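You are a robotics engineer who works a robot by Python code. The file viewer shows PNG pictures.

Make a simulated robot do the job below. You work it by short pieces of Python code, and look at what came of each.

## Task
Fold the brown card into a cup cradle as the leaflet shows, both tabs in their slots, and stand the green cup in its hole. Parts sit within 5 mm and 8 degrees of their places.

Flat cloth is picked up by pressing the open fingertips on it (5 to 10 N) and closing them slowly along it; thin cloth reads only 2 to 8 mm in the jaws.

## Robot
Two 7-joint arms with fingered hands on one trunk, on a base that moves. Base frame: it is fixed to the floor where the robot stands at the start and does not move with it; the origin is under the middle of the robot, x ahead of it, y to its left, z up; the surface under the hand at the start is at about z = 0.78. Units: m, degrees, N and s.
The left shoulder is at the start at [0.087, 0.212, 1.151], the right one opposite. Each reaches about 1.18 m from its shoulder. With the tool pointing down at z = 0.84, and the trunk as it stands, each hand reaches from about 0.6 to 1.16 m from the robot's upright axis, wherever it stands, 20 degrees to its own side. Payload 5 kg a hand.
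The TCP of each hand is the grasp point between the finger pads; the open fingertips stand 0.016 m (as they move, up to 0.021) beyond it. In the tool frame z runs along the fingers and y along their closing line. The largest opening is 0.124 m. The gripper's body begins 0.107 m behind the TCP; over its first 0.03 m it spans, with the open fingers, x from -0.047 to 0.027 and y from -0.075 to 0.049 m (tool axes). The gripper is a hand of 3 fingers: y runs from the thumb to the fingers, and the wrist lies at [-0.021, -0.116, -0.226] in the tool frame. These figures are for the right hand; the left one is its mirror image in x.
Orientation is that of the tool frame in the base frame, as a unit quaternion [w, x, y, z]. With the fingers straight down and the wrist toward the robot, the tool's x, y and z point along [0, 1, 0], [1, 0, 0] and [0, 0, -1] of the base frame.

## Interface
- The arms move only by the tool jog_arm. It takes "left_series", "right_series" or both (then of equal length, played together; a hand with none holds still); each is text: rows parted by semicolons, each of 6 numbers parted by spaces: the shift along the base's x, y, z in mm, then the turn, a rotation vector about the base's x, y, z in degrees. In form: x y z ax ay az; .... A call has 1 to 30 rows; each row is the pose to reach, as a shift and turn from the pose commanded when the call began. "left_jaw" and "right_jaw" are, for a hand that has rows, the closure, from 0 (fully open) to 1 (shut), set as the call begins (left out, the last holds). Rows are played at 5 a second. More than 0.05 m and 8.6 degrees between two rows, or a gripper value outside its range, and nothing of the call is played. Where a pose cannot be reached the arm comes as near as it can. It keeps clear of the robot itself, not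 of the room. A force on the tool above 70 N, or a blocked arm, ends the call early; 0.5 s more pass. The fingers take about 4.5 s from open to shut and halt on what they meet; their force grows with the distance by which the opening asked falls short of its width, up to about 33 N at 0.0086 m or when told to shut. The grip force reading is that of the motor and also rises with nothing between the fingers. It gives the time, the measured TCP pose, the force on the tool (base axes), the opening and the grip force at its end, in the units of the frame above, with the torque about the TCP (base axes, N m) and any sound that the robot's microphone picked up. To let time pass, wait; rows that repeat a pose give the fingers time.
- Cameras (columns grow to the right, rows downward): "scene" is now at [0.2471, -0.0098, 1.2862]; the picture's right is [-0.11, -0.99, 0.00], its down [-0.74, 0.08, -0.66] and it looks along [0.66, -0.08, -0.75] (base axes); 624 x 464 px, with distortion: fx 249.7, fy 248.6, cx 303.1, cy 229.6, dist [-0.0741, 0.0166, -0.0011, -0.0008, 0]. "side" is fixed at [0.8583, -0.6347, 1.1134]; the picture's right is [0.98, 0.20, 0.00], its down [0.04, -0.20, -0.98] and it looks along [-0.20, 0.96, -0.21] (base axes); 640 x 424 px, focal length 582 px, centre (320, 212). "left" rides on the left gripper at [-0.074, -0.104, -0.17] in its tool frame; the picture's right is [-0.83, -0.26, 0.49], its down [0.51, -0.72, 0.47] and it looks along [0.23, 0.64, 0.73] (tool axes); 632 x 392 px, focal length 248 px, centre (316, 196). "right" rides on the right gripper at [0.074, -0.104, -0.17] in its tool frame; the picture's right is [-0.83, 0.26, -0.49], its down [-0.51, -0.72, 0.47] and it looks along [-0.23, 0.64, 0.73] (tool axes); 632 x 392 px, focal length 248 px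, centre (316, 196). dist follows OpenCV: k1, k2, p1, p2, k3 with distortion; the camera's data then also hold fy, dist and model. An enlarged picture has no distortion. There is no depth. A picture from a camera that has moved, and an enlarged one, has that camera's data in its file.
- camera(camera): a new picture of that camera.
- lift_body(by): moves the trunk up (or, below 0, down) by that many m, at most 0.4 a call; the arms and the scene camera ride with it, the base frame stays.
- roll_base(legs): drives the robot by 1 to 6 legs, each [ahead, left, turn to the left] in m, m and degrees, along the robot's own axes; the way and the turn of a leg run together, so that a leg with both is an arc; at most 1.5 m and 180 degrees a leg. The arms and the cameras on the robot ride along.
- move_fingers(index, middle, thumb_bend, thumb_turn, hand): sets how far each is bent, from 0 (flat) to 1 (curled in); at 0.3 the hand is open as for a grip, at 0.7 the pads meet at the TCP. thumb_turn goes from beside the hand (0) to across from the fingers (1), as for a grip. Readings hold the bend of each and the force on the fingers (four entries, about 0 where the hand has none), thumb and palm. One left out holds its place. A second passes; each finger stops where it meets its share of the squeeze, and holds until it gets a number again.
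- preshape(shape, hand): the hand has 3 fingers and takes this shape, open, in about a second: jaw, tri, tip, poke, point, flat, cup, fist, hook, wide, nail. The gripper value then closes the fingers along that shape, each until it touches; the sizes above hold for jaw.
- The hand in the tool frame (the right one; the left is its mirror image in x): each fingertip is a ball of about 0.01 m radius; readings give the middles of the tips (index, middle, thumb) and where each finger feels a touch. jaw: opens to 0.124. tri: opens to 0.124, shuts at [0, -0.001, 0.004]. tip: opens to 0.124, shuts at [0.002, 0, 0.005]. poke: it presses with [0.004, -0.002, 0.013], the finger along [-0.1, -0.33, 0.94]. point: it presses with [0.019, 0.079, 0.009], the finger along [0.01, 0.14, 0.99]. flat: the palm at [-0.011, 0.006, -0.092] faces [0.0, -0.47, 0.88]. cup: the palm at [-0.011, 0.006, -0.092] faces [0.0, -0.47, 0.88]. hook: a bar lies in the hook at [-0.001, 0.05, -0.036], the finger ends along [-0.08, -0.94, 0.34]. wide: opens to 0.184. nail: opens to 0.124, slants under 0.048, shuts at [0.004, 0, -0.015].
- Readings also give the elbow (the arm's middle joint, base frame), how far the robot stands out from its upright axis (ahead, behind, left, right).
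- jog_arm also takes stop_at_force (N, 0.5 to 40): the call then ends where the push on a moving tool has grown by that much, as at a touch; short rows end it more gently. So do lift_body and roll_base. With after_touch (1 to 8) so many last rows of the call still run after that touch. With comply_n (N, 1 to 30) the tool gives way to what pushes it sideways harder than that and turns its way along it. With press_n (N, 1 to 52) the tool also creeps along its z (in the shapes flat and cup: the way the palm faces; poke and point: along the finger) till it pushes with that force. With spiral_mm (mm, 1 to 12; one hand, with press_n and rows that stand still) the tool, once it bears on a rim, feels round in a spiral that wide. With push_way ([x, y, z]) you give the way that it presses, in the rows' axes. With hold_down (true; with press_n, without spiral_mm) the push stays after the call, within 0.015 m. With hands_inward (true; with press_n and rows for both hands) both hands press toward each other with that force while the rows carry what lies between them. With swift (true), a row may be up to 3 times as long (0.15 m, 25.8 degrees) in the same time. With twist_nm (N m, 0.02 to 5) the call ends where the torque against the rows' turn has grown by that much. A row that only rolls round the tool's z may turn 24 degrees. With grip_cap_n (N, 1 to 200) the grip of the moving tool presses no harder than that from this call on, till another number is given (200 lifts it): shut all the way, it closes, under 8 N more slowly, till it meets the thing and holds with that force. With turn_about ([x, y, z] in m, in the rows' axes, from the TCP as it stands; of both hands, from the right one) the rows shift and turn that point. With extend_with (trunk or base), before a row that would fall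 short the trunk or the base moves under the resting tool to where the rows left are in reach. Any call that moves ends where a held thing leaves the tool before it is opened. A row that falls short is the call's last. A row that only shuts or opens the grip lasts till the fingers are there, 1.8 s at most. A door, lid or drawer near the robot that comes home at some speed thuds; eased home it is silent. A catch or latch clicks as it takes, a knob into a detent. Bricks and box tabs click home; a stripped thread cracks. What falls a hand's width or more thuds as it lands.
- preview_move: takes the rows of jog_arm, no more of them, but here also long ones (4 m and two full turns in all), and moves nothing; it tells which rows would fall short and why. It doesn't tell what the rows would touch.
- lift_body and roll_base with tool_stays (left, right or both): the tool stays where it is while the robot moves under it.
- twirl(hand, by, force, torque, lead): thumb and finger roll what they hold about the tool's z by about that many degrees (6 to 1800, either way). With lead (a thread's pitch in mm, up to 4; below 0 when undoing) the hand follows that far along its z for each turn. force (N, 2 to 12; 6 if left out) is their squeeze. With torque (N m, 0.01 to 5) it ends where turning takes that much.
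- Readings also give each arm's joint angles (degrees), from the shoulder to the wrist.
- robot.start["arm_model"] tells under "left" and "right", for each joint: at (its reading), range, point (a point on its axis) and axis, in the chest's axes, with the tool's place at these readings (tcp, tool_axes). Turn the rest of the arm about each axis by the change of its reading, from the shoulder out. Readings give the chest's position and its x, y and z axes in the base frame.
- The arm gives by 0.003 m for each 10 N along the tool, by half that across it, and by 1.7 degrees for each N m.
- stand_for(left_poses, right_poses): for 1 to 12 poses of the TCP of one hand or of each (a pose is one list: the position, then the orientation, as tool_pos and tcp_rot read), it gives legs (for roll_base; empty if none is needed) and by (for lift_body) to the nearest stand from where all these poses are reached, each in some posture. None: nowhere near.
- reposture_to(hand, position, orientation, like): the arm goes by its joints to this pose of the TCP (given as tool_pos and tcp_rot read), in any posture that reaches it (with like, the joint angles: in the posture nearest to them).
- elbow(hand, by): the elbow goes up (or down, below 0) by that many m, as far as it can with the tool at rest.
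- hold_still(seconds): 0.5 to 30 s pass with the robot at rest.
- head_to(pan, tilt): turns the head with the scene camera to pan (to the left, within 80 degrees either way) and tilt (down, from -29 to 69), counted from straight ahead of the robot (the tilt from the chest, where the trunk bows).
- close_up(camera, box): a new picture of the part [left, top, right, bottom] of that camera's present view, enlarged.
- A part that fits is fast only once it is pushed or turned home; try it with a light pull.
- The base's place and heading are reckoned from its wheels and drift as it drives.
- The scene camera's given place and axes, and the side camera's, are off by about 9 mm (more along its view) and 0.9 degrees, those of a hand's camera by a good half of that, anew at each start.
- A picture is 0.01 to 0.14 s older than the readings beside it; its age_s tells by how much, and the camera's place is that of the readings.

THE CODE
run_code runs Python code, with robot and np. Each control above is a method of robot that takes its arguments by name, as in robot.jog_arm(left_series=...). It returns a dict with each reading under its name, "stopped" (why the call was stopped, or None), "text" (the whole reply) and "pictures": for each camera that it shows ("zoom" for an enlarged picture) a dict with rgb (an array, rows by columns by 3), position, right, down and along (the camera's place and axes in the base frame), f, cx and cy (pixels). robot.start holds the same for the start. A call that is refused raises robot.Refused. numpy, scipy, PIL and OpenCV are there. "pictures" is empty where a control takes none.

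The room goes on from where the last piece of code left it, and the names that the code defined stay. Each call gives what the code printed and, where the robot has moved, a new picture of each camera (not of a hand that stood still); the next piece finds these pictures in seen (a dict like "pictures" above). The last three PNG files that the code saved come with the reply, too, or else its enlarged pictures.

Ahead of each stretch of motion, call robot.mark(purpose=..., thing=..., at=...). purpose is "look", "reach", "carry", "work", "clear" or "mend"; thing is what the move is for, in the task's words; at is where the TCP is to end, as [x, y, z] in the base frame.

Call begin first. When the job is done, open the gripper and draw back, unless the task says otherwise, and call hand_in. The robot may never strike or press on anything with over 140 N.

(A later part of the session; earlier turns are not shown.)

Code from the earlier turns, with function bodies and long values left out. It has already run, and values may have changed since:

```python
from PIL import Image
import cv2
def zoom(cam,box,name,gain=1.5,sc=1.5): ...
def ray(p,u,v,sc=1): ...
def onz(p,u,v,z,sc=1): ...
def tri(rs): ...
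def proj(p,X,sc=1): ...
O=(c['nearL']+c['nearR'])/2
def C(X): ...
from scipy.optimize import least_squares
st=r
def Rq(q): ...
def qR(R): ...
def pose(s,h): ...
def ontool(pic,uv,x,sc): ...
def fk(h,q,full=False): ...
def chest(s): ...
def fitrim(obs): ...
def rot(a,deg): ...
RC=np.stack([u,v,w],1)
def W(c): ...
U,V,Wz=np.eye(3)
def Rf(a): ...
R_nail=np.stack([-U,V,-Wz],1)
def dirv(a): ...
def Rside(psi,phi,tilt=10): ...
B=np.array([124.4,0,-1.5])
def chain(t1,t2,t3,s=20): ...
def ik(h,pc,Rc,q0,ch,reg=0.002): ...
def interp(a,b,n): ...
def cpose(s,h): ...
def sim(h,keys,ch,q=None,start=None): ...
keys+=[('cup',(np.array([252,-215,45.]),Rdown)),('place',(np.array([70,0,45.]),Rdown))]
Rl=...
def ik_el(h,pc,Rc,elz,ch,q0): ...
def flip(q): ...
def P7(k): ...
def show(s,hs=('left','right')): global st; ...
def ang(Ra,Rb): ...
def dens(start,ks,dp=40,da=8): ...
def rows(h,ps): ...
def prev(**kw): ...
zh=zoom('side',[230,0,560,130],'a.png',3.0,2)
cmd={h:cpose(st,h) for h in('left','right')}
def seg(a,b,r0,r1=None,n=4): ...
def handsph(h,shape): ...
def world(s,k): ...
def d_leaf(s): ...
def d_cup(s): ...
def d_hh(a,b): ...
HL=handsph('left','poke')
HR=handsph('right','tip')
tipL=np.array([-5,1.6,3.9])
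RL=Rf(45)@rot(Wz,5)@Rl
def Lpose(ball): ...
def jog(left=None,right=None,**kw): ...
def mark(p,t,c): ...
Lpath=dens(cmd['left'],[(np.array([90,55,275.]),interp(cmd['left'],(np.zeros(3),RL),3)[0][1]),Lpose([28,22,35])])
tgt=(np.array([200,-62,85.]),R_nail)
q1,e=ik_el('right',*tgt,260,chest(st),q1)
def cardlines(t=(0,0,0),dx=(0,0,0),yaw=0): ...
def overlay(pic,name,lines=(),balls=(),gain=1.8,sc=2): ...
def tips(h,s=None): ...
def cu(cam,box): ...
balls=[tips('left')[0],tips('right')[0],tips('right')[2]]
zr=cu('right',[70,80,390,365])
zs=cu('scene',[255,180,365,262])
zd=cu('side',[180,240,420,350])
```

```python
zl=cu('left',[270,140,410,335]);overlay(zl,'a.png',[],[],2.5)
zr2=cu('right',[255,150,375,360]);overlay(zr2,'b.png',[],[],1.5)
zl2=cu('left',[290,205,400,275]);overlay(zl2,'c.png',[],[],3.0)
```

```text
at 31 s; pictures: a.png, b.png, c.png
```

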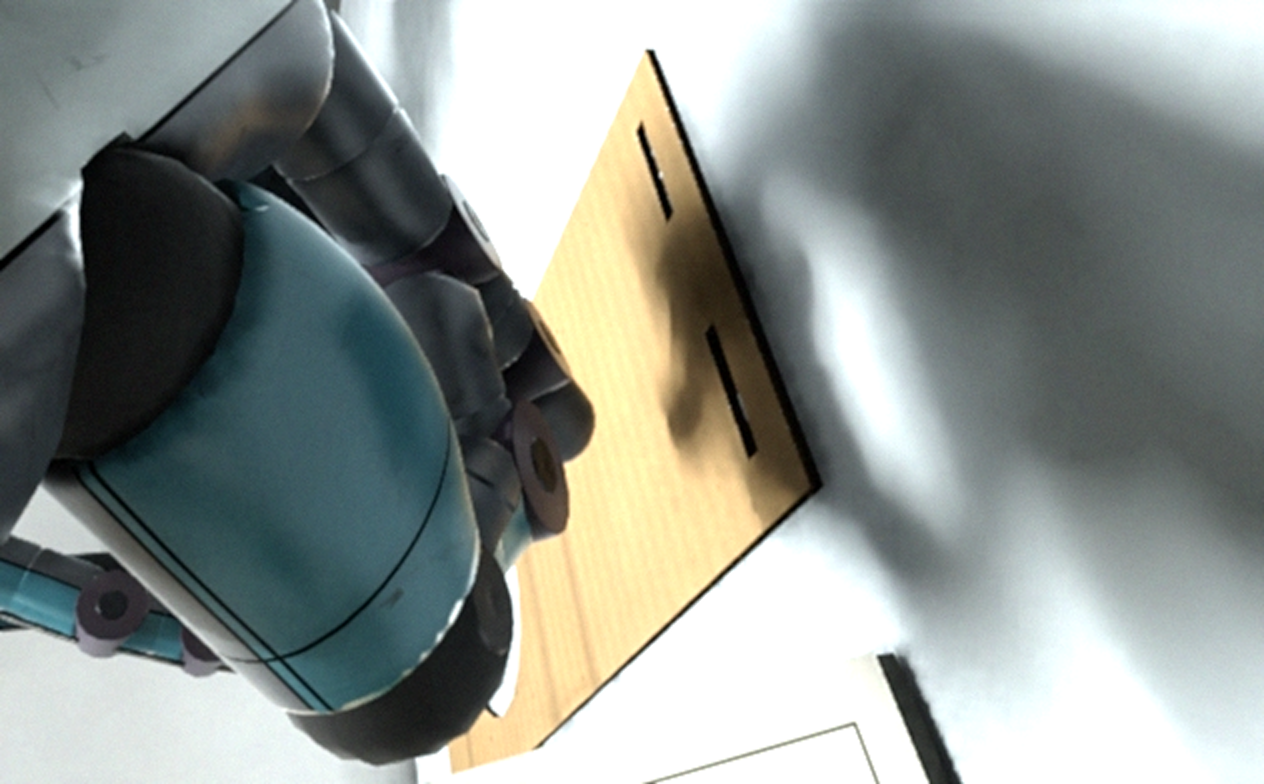

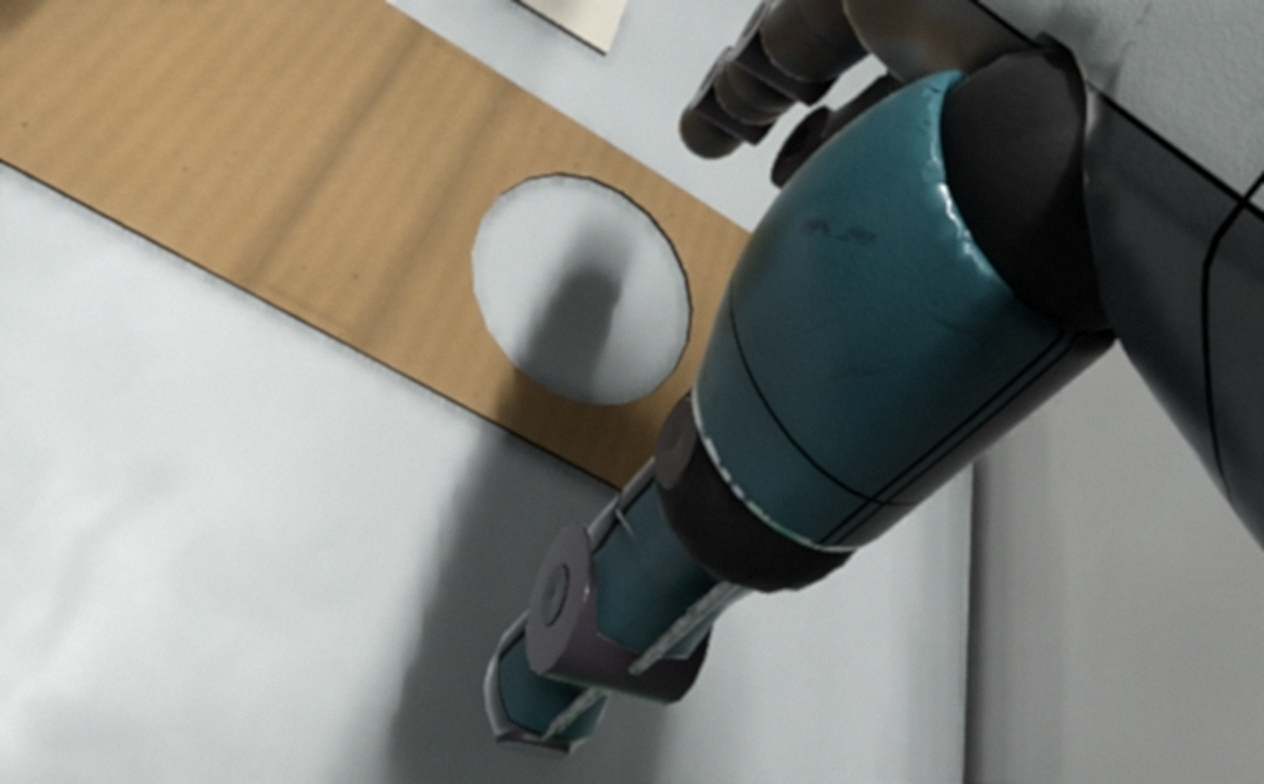

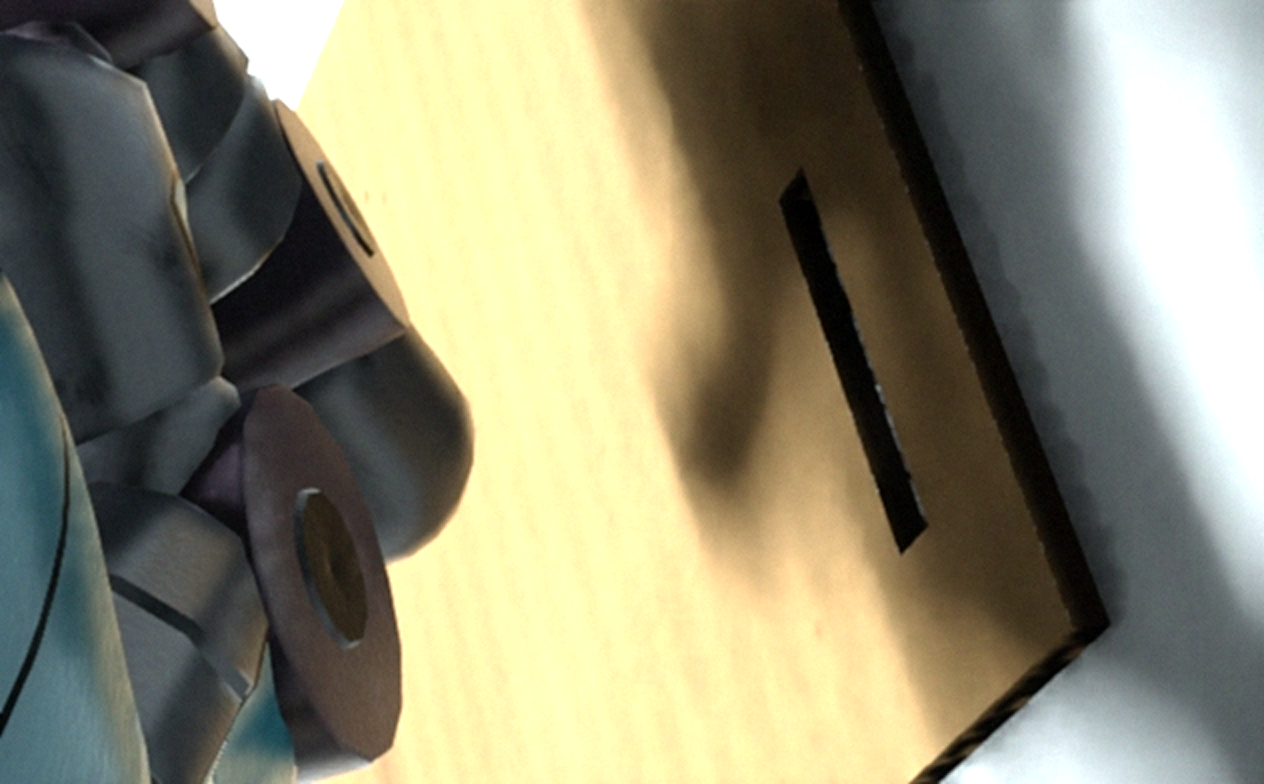

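```python
CAMS=['scene','side','right','left']
def corr(pic,x):
    M=np.stack([pic['right'],pic['down'],pic['along']],1);q=dict(pic)
    q['position']=pic['position']+M@x[:3]/1000;M2=M@cv2.Rodrigues(np.radians(x[3:6]))[0]
    q['right'],q['down'],q['along']=M2.T;return q
lb,ri,rt=balls
OB=[('side',zh,(1050,278),[249.8,-427.6,350.7],'right',1),('side',zh,(310,285),[114.1,-378.2,351.1],'right',1),('side',zh,(269,387),[164.5,147.9,325.1],'left',1),
('side',zd,(222,411),lb,'left',.7),('side',zd,(820,243),ri,'right',.7),('side',zd,(915,408),rt,'right',.7),
('scene',zs,(321,316),ri,'right',.7),('scene',zs,(846,244),rt,'right',.7),
('right',zr2,(712,125),ri,None,.7),('right',zr2,(545,688),rt,None,.8),('right',zr,(497,91),lb,'left',1),
('left',zl2,(352,440),lb,None,.5)]
nL,nR,fL,fR=[0,58.3,0],[0,-58.3,0],[308.4,58.3,0],[308.4,-58.3,0]
OC=[('side',zd,(106,479),nL),('side',zd,(75,638),nR),('side',zd,(1103,433),fL),('side',zd,(159,492),[16.2,45.3,0]),('side',zd,(140,614),[16.2,-45.3,0]),
('scene',zs,(153,308),fL),('scene',zs,(522,262),fR),('scene',zs,proj(zs,W([-.61,55.35,0]),2),nL),('scene',zs,proj(zs,W([-1.1,-61.22,0]),2),nR),
('right',zr,(229,217),nR),('right',zr,(297,212),[11.6,-45.3,0]),('right',zr,(362,163),[11.6,-15.2,0]),
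('left',zl,(647,50),nR),('left',zl2,(1073,627),nL),('left',zl2,(901,554),[16.2,45.3,0]),('left',zl2,(929,525),[11.6,45.3,0]),('left',zl2,(779,202),[16.2,15.2,0]),('left',zl2,(802,167),[11.6,15.2,0])]
OE=[('right',zr2,(10,163),'R'),('right',zr2,(600,477),'R'),('right',zr2,(390,2),'L'),('right',zr2,(745,230),'L'),('left',zl,(537,745),'L'),('left',zl,(536,295),'R')]+[('right',zr2,uv,'H') for uv in((472,270),(560,171),(692,310),(605,405),(510,360),(650,211))]
def unpack(x): return {c:x[6*i:6*i+6] for i,c in enumerate(CAMS)},x[24:27],x[27],x[28],x[29:32]
def resid(x):
    cc,t,yaw,sc,lo=unpack(x);Rz=cv2.Rodrigues(np.radians([0,0,yaw]))[0];out=[]
    def cr(c,pic):
        q=corr(pic,cc[c])
        if c=='left': q['position']=q['position']+RC@lo/1000
        return q
    def err(c,pic,uv,X):
        q=cr(c,pic);X=W(X);return (proj(q,X,2)-uv)/2/q['f']*((X-q['position'])@q['along'])*1000
    for c,pic,uv,X,h,sg in OB: out+=list(err(c,pic,uv,np.array(X)+(lo if(h=='left' or c=='left') else 0))/sg)
    for c,pic,uv,X in OC: out+=list(err(c,pic,uv,Rz@np.array(X)*(1+sc/100)+t)/.4)
    for c,pic,uv,k in OE:
        X=Rz.T@(C(onz(cr(c,pic),*uv,O[2]+t[2]/1000,2))-t)/(1+sc/100)
        out.append({'R':X[1]+58.3,'L':X[1]-58.3,'H':np.hypot(X[0]-217.8,X[1])-42}[k]/.5)
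    for c in CAMS: out+=list(cc[c]/(np.array([6,6,9,.6,.6,.6])*(1 if c in('scene','side') else .6)))
    return np.r_[out,lo/1.5]
sol=least_squares(resid,np.zeros(32));CC,t,yaw,sc,LO=unpack(sol.x)
print(CC,t,yaw,sc,LO);print(sol.fun.round(1));print(np.sqrt(np.diag(np.linalg.inv(sol.jac.T@sol.jac)))[24:])
```

```text
{'scene': array([-2.0619,  4.8329, -0.3738, -0.0583,  0.2173,  0.5353]), 'side': array([-9.3206, -1.387 , -8.5417,  0.1623, -0.0793,  0.0824]), 'right': array([-1.3484,  4.6452, -3.23  , -0.4792,  0.0804, -0.1316]), 'left': array([-3.2336, -1.6241, -2.1072, -0.191 ,  0.0416, -0.2574])} [-8.7569 -0.7429  3.0126] -0.8441303178256857 -1.096493693320141 [ 0.5169 -0.284  -1.4193]
[ 0.6  0.5 -1.1 -0.1  0.8 -0.4 -0.8  0.8 -0.7 -0.1  0.3  0.1  0.1 -0.7 -0.8 -0.3 -0.5  1.1 -0.4 -0.2  0.2 -0.8 -0.5  0.1  0.4  0.6  0.1 -1.1  0.2
 -0.2 -0.3  0.5  0.1 -0.3  1.3 -0.6 -0.9  0.5 -0.   0.5  0.   0.3  0.1 -0.1 -0.2  0.1 -0.2 -0.6 -0.4  0.  -0.5 -0.3  0.1  0.2  0.  -0.   0.3 -0.3
  0.4  0.  -0.7 -1.   1.3 -1.1 -0.3 -0.1 -0.5  0.7 -1.2 -0.2 -0.2  0.7 -0.3  0.8 -0.  -0.1  0.4  0.9 -1.6 -0.2 -0.9  0.3 -0.1  0.1 -0.4  1.3 -0.6
 -1.3  0.2 -0.4 -0.9 -0.5 -0.4 -0.5  0.1 -0.7  0.3 -0.2 -0.9]
[0.5687 0.6847 0.5829 0.1516 0.2422 0.6436 0.7434 0.6305]
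at 31 s; pictures: none, as the robot has not moved
```

```python
cw={h:(W(cmd[h][0]),RC@cmd[h][1]) for h in cmd}
O=W(t);RC=RC@rot(Wz,yaw);u,v=RC[:,0],RC[:,1]
cmd={h:(C(cw[h][0]),RC.T@cw[h][1]) for h in cw}
for h in cmd: print(h,cmd[h][0],cpose(st,h)[0],ang(cmd[h][1],cpose(st,h)[1]))
cmd={h:cpose(st,h) for h in cmd}
HW=57.7;B=np.array([123.0,0,-1.4]);L1,L2,L3=37.0,110.8,34.4
def chain(t1,t2,t3,s=20):
    Cc=B+L1*dirv(t1);D=Cc+L2*dirv(t1+t2);return Cc,D,D+s*dirv(t1+t2+t3)
def cardlines(t=(0,0,0),dx=(0,0,0),yaw=0,side=1.4):
    L=[];Cc,D,E=chain(*t,s=L3);A=np.array([0,0,-1.4]);ps=[A,B,Cc,D,E];an=[0,t[0],t[0]+t[1],sum(t)]
    for i in range(4):
        n=(side if i else 1.4)*dirv(an[i]+90);a,b=ps[i]+n,ps[i+1]+n
        L.append([a+HW*V,b+HW*V,b-HW*V,a-HW*V,a+HW*V])
    hc=(Cc+D)/2+side*dirv(an[2]+90);L.append([hc+41.5*(np.cos(a)*dirv(an[2])+np.sin(a)*V) for a in np.linspace(0,2*np.pi,30)])
    for s in(1,-1): L.append([np.array([a,s*b,0]) for a,b in((11.5,15),(16,15),(16,44.8),(11.5,44.8),(11.5,15))])
    Rz=rot(Wz,yaw) if yaw else np.eye(3)
    return [[Rz@x+dx for x in l] for l in L]
def cu(cam,box): return corr(robot.close_up(camera=cam,box=box)['pictures']['zoom'],CC[cam])
mark('reach','brown card',[215,-50,0])
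ln=interp(cmd['left'],Lpose([36,25,16]),8)
rn=interp(cmd['right'],(np.array([218,-49.6,22.]),R_nail),8)
s=jog(left=ln,right=rn,right_jaw=0.76)
```

```text
left [37.0536 25.3212 38.1686] [35.9732 25.8532 38.9874] 0.2956805227279603
right [209.6367 -58.175   81.9874] [209.2994 -59.04    81.6874] 0.27965672593491464
t 33.1 stopped: None
  > left joints allow a turn about the tool's z of: [240.0, -90.0]
  > right joints allow a turn about the tool's z of: [40.0, -310.0]
left tcp [37.  26.4 22.1] F [-0.2 -0.5 -0.2] T [ 0.04 -0.03 -0.01] open 0.0 grip 0.1 poke [0.7, 0.93, 1.0, 1.0] ff [0.1, 0.0, 0.0, 0.0, 0.0, 0.0]
   q [65.7, 41.9, -70.8, 128.0, 13.1, -49.1, -12.7] elbow [-249.  565.  155.]
   tips tool [[-5.0, 1.6, 3.9], [12.9, -5.3, -57.3], [-9.1, -4.5, -50.2]] card [[36.4, 24.4, 15.9], [5.0, 32.9, 71.2], [-5.3, 30.0, 50.7]]
    left joints allow a turn about the tool's z of [240.0, -90.0]
right tcp [216.5 -47.5  22.9] F [-0.8 -0.9  0.1] T [-0.01 -0.01  0.04] open 0.0341 grip 13.7 nail [0.71, 0.93, 0.5, 1.0] ff [0.0, 0.0, 0.0, 0.1, 0.0, 0.1]
   q [83.3, 35.1, -57.7, 80.2, -88.4, 73.2, 122.9] elbow [-134. -399.  232.]
   tips tool [[3.6, 24.1, -14.7], [-12.9, -4.1, -56.7], [3.2, -31.0, -15.7]] card [[212.9, -23.4, 37.7], [229.7, -51.7, 79.5], [213.5, -78.5, 38.5]]
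    right joints allow a turn about the tool's z of [40.0, -310.0]
at 33 s; pictures: scene, right, left, side
```

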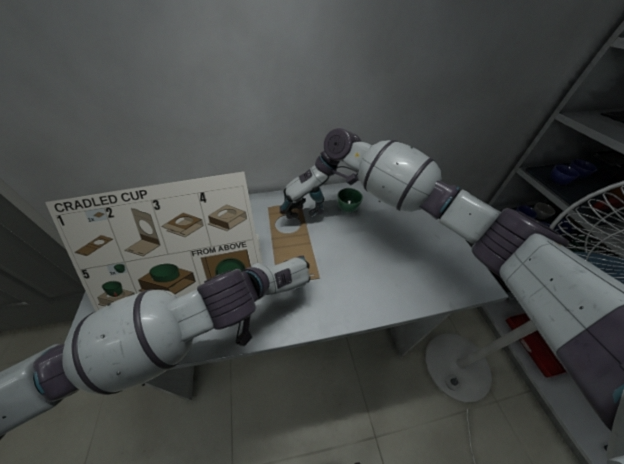

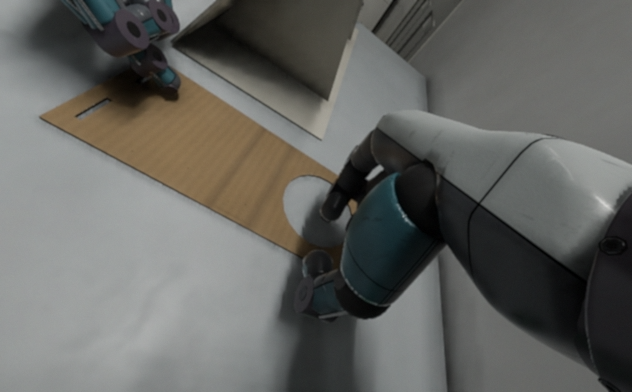

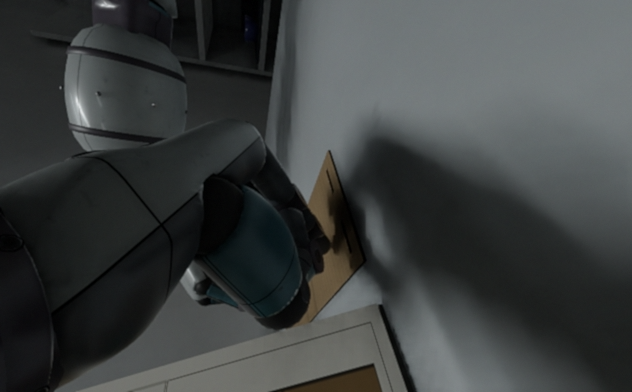

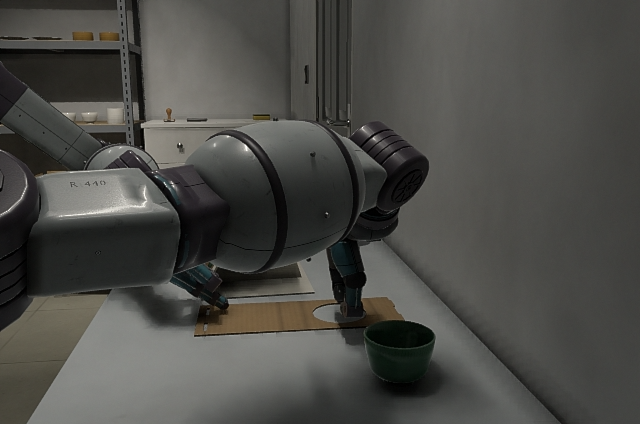

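```python
mark('work','brown card',Lpose([36,25,9])[0])
k=(cmd['left'][0]-[0,0,5],cmd['left'][1])
s=jog(left=[k]*6,press_n=10,push_way=[0,0,-1],hold_down=True)
def look(t=(0,0,0),br=[200,130,420,330],bs=[255,180,365,262],bd=[180,240,420,350],lines=True,**kw):
    global zr,zs,zd
    balls=[tips('left')[0]+LO,tips('right')[0],tips('right')[2]];L=cardlines(t,**kw) if lines else []
    zr=cu('right',br);overlay(zr,'a.png',L,balls,1.6)
    zs=cu('scene',bs);overlay(zs,'b.png',L,balls)
    zd=cu('side',bd);overlay(zd,'c.png',L,balls)
look()
```

```text
t 34.4 stopped: None
  > left joints allow a turn about the tool's z of: [240.0, -90.0]
left tcp [36.8 26.4 16.6] F [0.8 0.2 9.6] T [-0.07 -0.11  0.03] open 0.0 grip 0.0 poke [0.71, 0.93, 1.0, 1.0] ff [9.3, 0.0, 0.0, 0.0, 0.0, 0.0]
   q [64.9, 41.8, -70.7, 127.5, 12.1, -48.3, -12.7] elbow [-254.  564.  151.]
   tips tool [[-4.8, 1.6, 4.3], [12.9, -5.3, -57.3], [-9.1, -4.5, -50.2]] card [[36.6, 24.3, 10.3], [4.5, 33.1, 65.5], [-5.7, 30.1, 44.9]]
    left_mean force [0.91, 1.74, 11.28]
    left_still pressing with 10
    left_touch [[-0.0084, 0.0052, 0.0148], None, None]
    left joints allow a turn about the tool's z of [240.0, -90.0]
right tcp [216.1 -47.6  23. ] F [0.  0.1 0. ] T [-0.03 -0.02 -0.02] open 0.0304 grip 0.2 nail [0.71, 0.93, 0.5, 1.0] ff [0.1, 0.0, 0.0, 0.1, 0.1, 0.0]
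   q [83.2, 35.1, -57.7, 80.2, -88.4, 73.2, 122.9] elbow [-133. -401.  227.]
   tips tool [[3.1, 25.2, -14.9], [-12.9, -4.1, -56.7], [3.0, -25.9, -15.7]] card [[213.0, -22.5, 38.0], [229.3, -51.9, 79.6], [213.3, -73.6, 38.6]]
    right_mean force [-0.06, -0.08, -0.11]
at 34 s; pictures: scene, right, left, side, a.png, b.png, c.png
```

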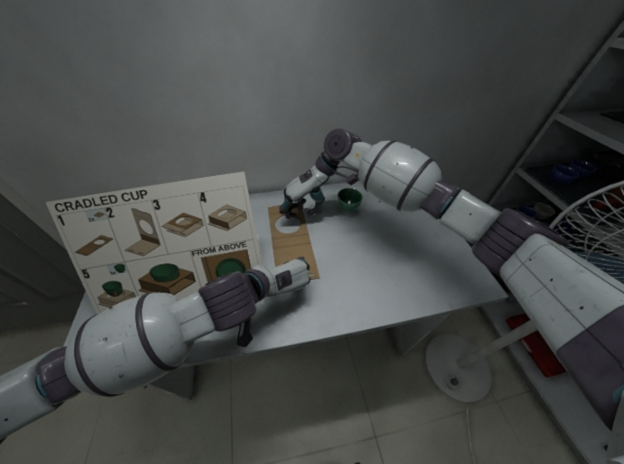

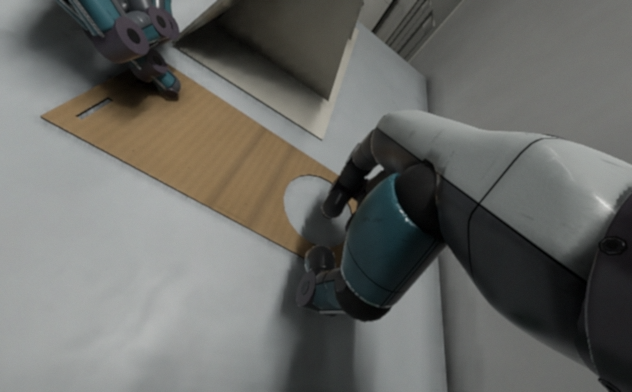

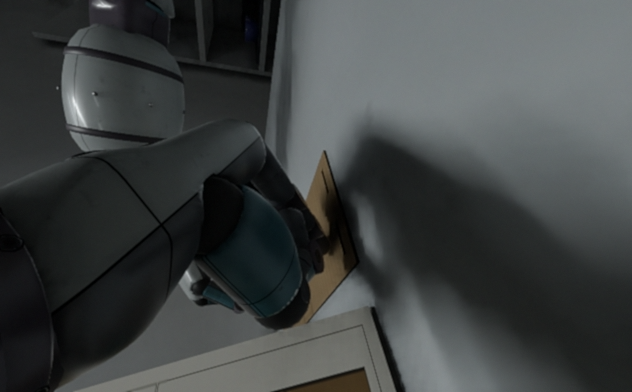

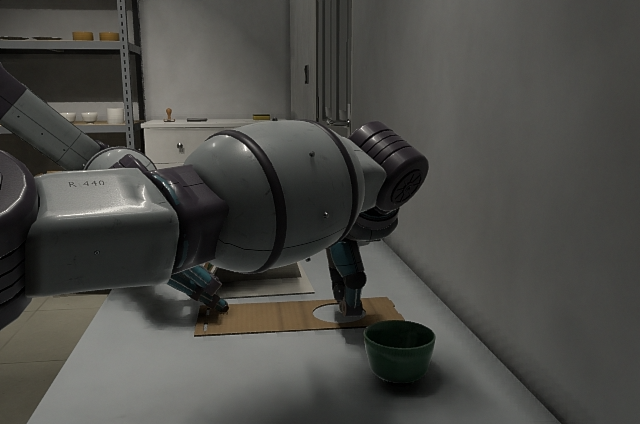

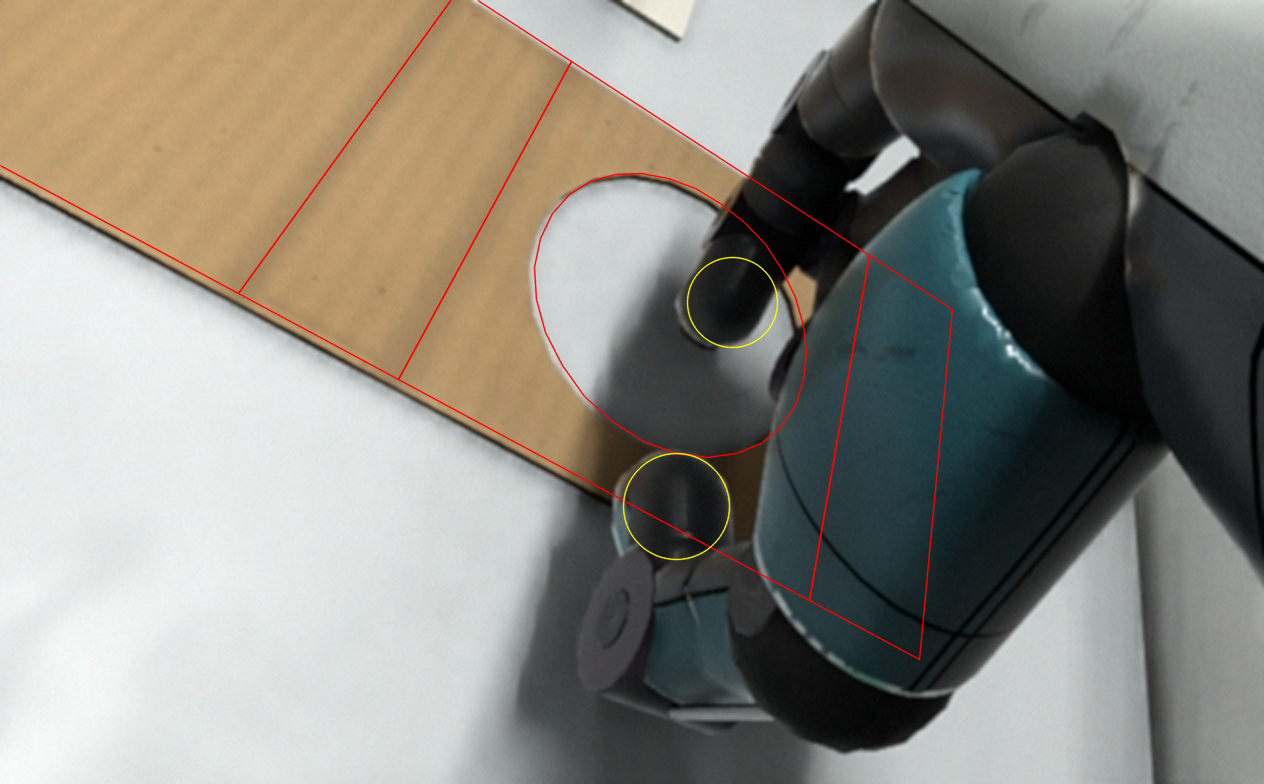

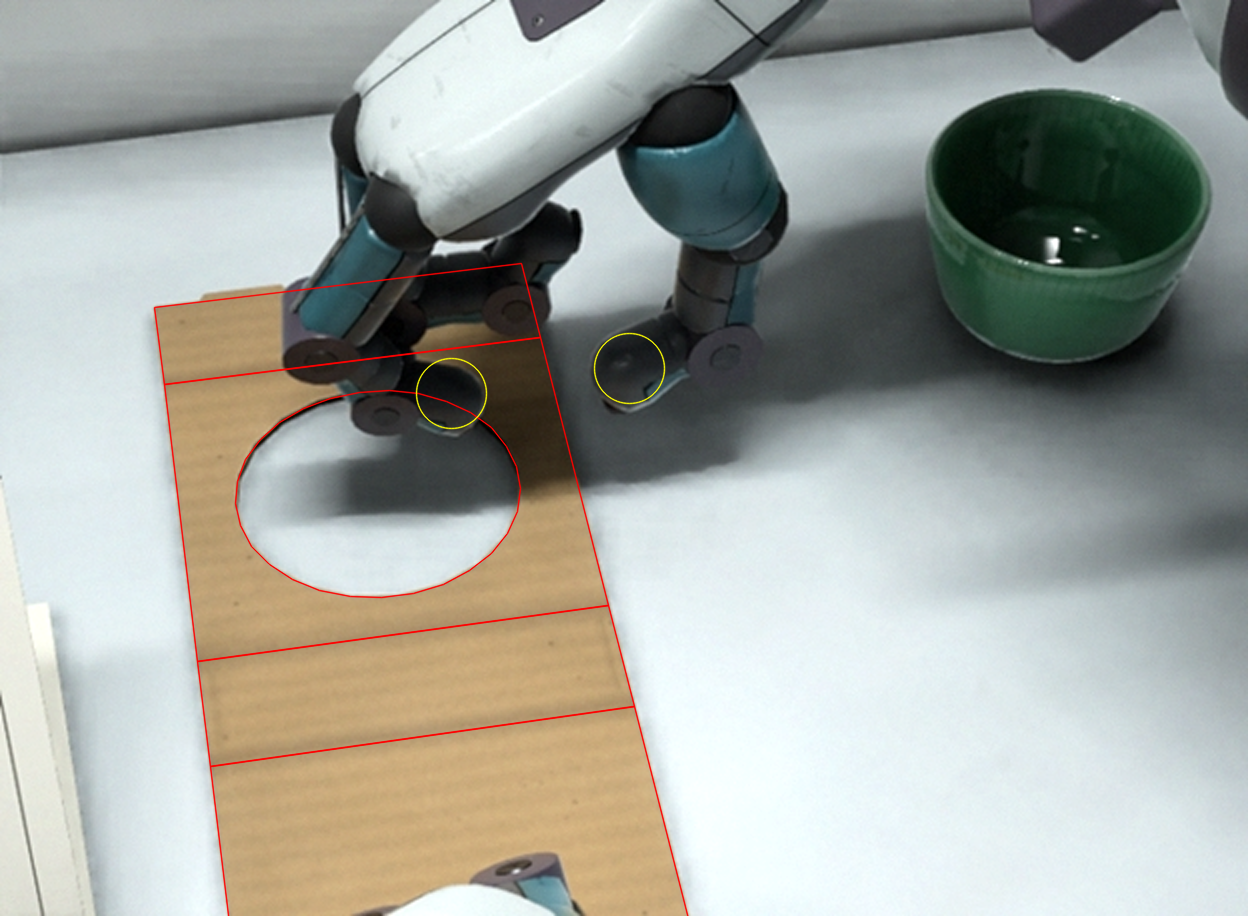

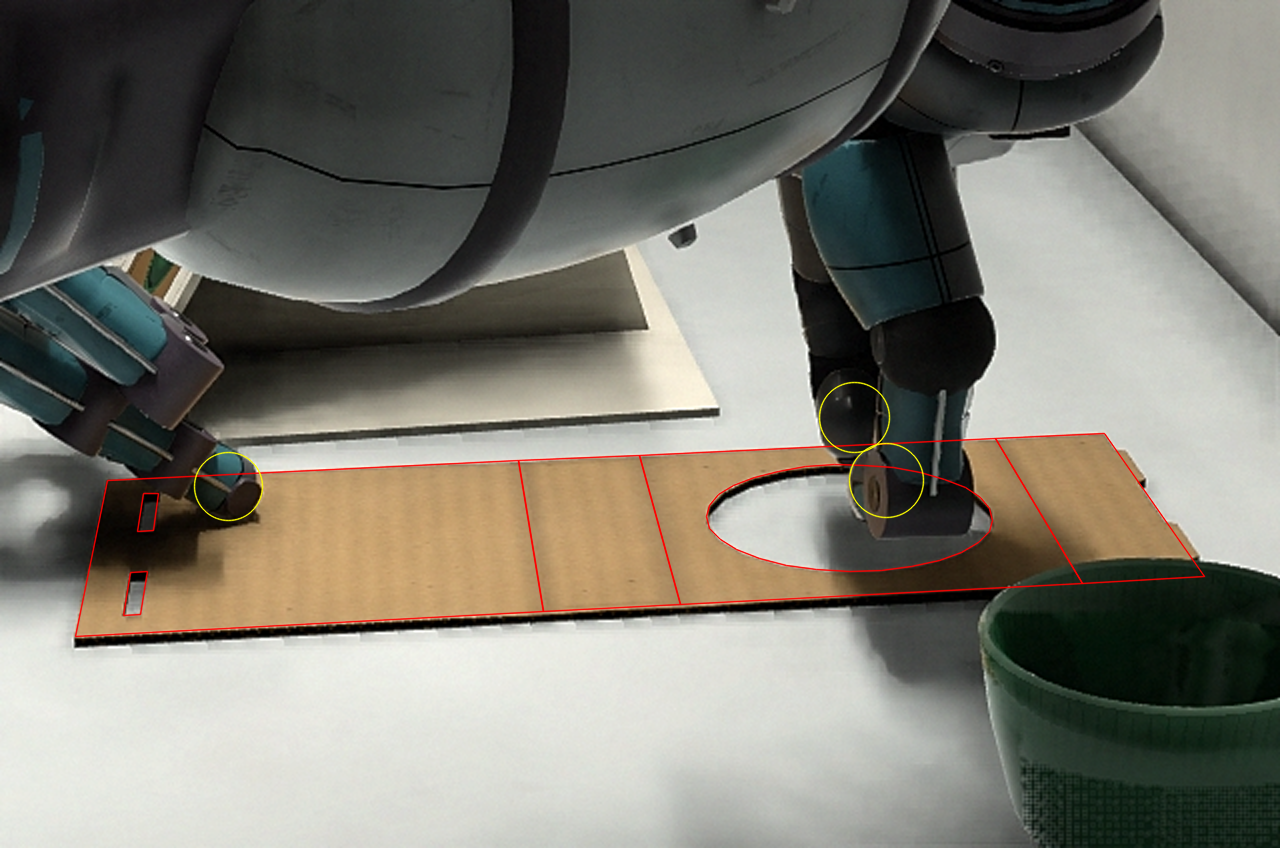

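```python
mark('reach','brown card',[218,-50,-7])
k=(cmd['right'][0]+[2.2,-2,-26],R_nail)
s=jog(right=interp(cmd['right'],k,3))
s=jog(right=[k]*6,press_n=3)
look(bs=[265,185,335,237])
```

```text
t 35.4 stopped: None
  > right joints allow a turn about the tool's z of: [40.0, -310.0]
left tcp [37.2 26.5 16.3] F [0.3 0.1 8.7] T [-0.02 -0.09 -0.03] open 0.0 grip 0.0 poke [0.71, 0.93, 1.0, 1.0] ff [9.2, 0.0, 0.0, 0.0, 0.1, 0.0]
   q [64.9, 41.8, -70.7, 127.5, 12.1, -48.2, -12.7] elbow [-254.  564.  151.]
   tips tool [[-5.4, 1.0, 4.0], [12.9, -5.3, -57.3], [-8.4, -4.6, -50.0]] card [[36.3, 25.0, 9.7], [4.9, 33.2, 65.2], [-4.7, 30.4, 45.0]]
    left_still pressing with 10
    left_touch [[-0.0079, 0.0064, 0.0155], None, None]
right tcp [219.  -50.6  -3.3] F [ 0.3 -0.3  0.2] T [0.02 0.02 0.04] open 0.0304 grip 0.0 nail [0.71, 0.93, 0.5, 1.0] ff [0.1, 0.0, 0.1, 0.1, 0.0, 0.0]
   q [82.0, 34.5, -58.1, 78.2, -88.7, 72.0, 120.7] elbow [-136. -397.  222.]
   tips tool [[3.1, 25.2, -14.9], [-12.9, -4.1, -56.7], [3.0, -25.9, -15.7]] card [[215.9, -25.4, 11.7], [232.3, -54.8, 53.3], [216.2, -76.5, 12.3]]
    right joints allow a turn about the tool's z of [40.0, -310.0]
t 37.3 stopped: None
  > right joints allow a turn about the tool's z of: [40.0, -310.0]
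left tcp [37.  26.8 16.2] F [ 1.7  0.5 10. ] T [-0.06 -0.09  0.04] open 0.0 grip 0.1 poke [0.71, 0.93, 1.0, 1.0] ff [9.8, 0.1, 0.1, 0.0, 0.0, 0.0]
   q [64.9, 41.8, -70.6, 127.4, 12.1, -48.1, -12.7] elbow [-254.  568.  148.]
   tips tool [[-4.3, 1.6, 4.2], [12.9, -5.3, -57.3], [-8.4, -4.6, -50.0]] card [[37.2, 24.7, 10.3], [4.6, 33.5, 65.0], [-4.9, 30.7, 44.8]]
    left_mean force [1.39, 0.61, 9.58]
    left_still pressing with 10
    left_touch [[-0.0077, 0.006, 0.0146], None, None]
right tcp [219.6 -50.4  -7.1] F [-0.1  1.   3.2] T [0.09 0.04 0.  ] open 0.0304 grip 0.0 nail [0.71, 0.93, 0.5, 1.0] ff [3.8, 0.0, 0.0, 0.0, 0.0, 0.0]
   q [81.8, 34.4, -58.1, 77.8, -88.8, 71.9, 120.4] elbow [-137. -396.  219.]
   tips tool [[3.1, 25.2, -14.9], [-12.9, -4.1, -56.7], [3.0, -25.9, -15.7]] card [[216.6, -25.2, 7.8], [232.9, -54.5, 49.5], [216.8, -76.3, 8.6]]
    right_mean force [-0.1, 0.36, 1.61]
    right_touch [[0.0088, 0.0191, -0.0056], None, None]
    right joints allow a turn about the tool's z of [40.0, -310.0]
at 37 s; pictures: scene, right, side, a.png, b.png, c.png
```

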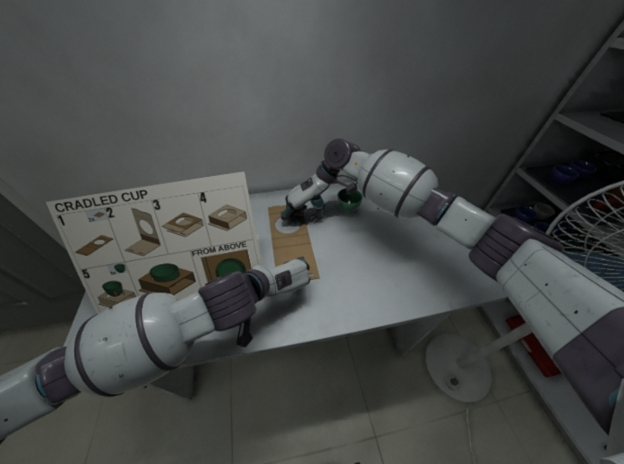

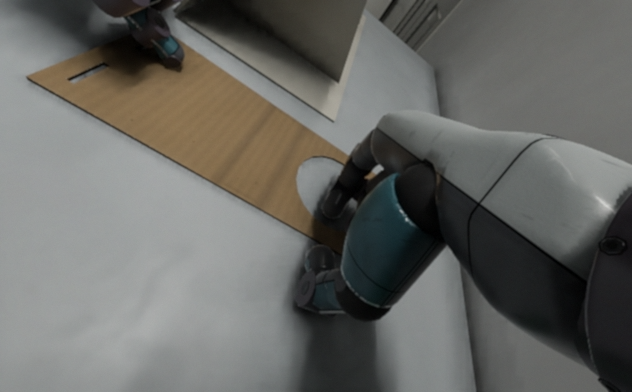

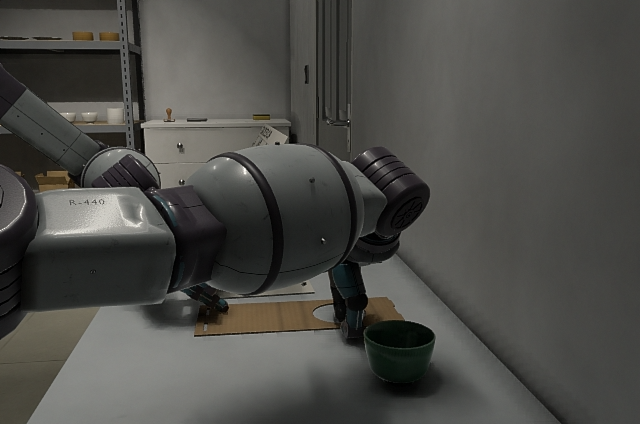

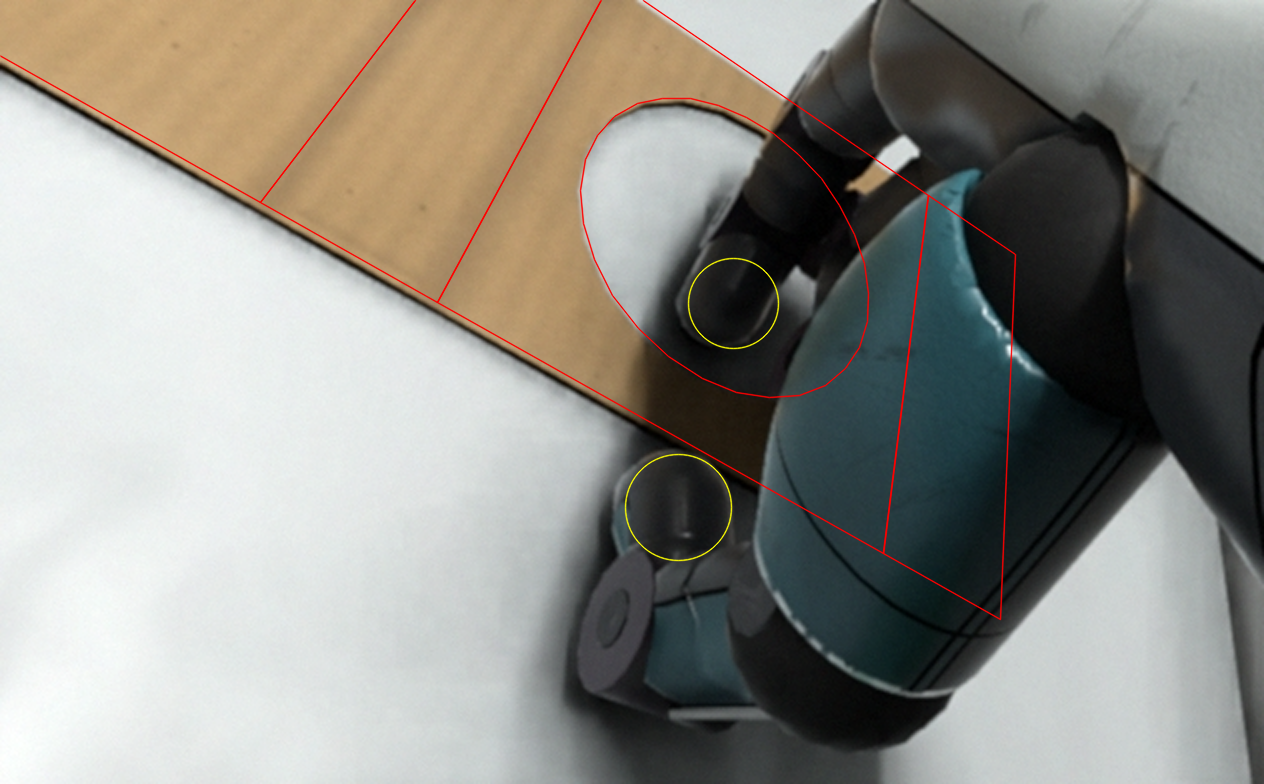

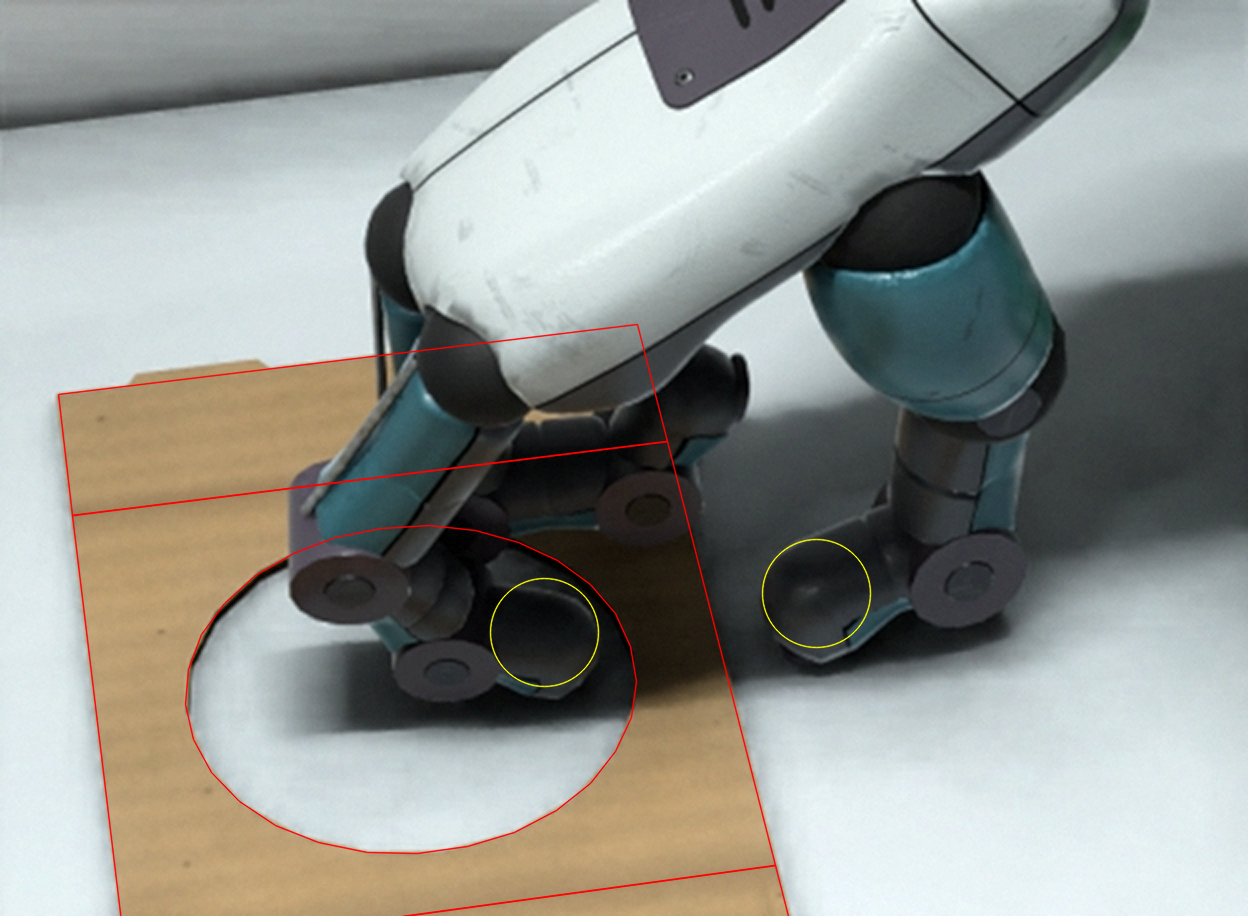

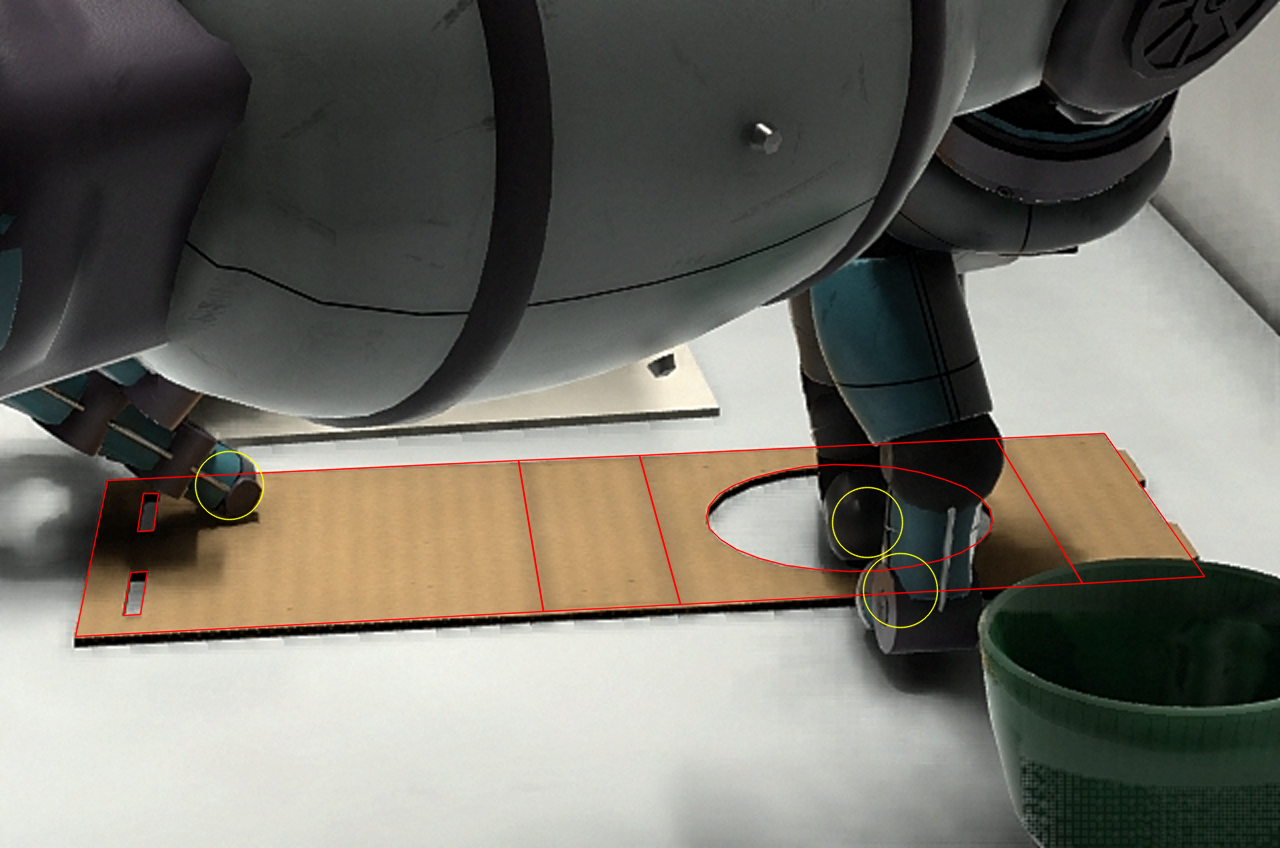

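```python
s=jog(right=[cmd['right']]*8,right_jaw=1,grip_cap_n=5,press_n=3)
look(bs=[265,185,335,237],br=[270,180,380,310],lines=False)
```

```text
t 40.5 stopped: None
  > right joints allow a turn about the tool's z of: [40.0, -310.0]
left tcp [37.3 27.2 16.3] F [ 1.   2.9 11. ] T [-0.03 -0.09  0.04] open 0.0 grip 0.0 poke [0.7, 0.93, 1.0, 1.0] ff [10.8, 0.0, 0.1, 0.0, 0.0, 0.0]
   q [64.8, 41.8, -70.6, 127.5, 12.0, -48.2, -12.7] elbow [-254.  568.  148.]
   tips tool [[-4.3, 1.6, 4.2], [12.9, -5.3, -57.3], [-8.3, -4.5, -49.7]] card [[37.4, 25.2, 10.4], [4.9, 33.8, 65.2], [-4.3, 30.9, 44.8]]
    left_mean force [0.95, 2.32, 10.22]
    left_still pressing with 10
    left_touch [[-0.0084, 0.0073, 0.0143], None, None]
right tcp [219.5 -50.4  -7.4] F [ 1.6 -1.1  3. ] T [0.04 0.06 0.  ] open 0.0122 grip 4.8 nail [0.73, 0.99, 0.5, 1.0] ff [5.8, 0.0, 0.0, 0.1, 4.1, 0.0]
   q [81.9, 34.4, -58.3, 77.9, -89.1, 71.9, 120.6] elbow [-134. -398.  218.]
   tips tool [[6.7, 15.7, -15.0], [-13.0, -3.3, -69.8], [3.1, -15.6, -16.8]] card [[212.9, -34.7, 7.6], [233.0, -53.5, 62.3], [216.6, -66.0, 9.5]]
    right_mean force [0.48, 0.38, 2.98]
    right_touch [[0.0041, 0.0099, -0.0064], None, [-0.0018, -0.0076, -0.0052]]
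    right joints allow a turn about the tool's z of [40.0, -310.0]
at 41 s; pictures: scene, right, side, a.png, b.png, c.png
```

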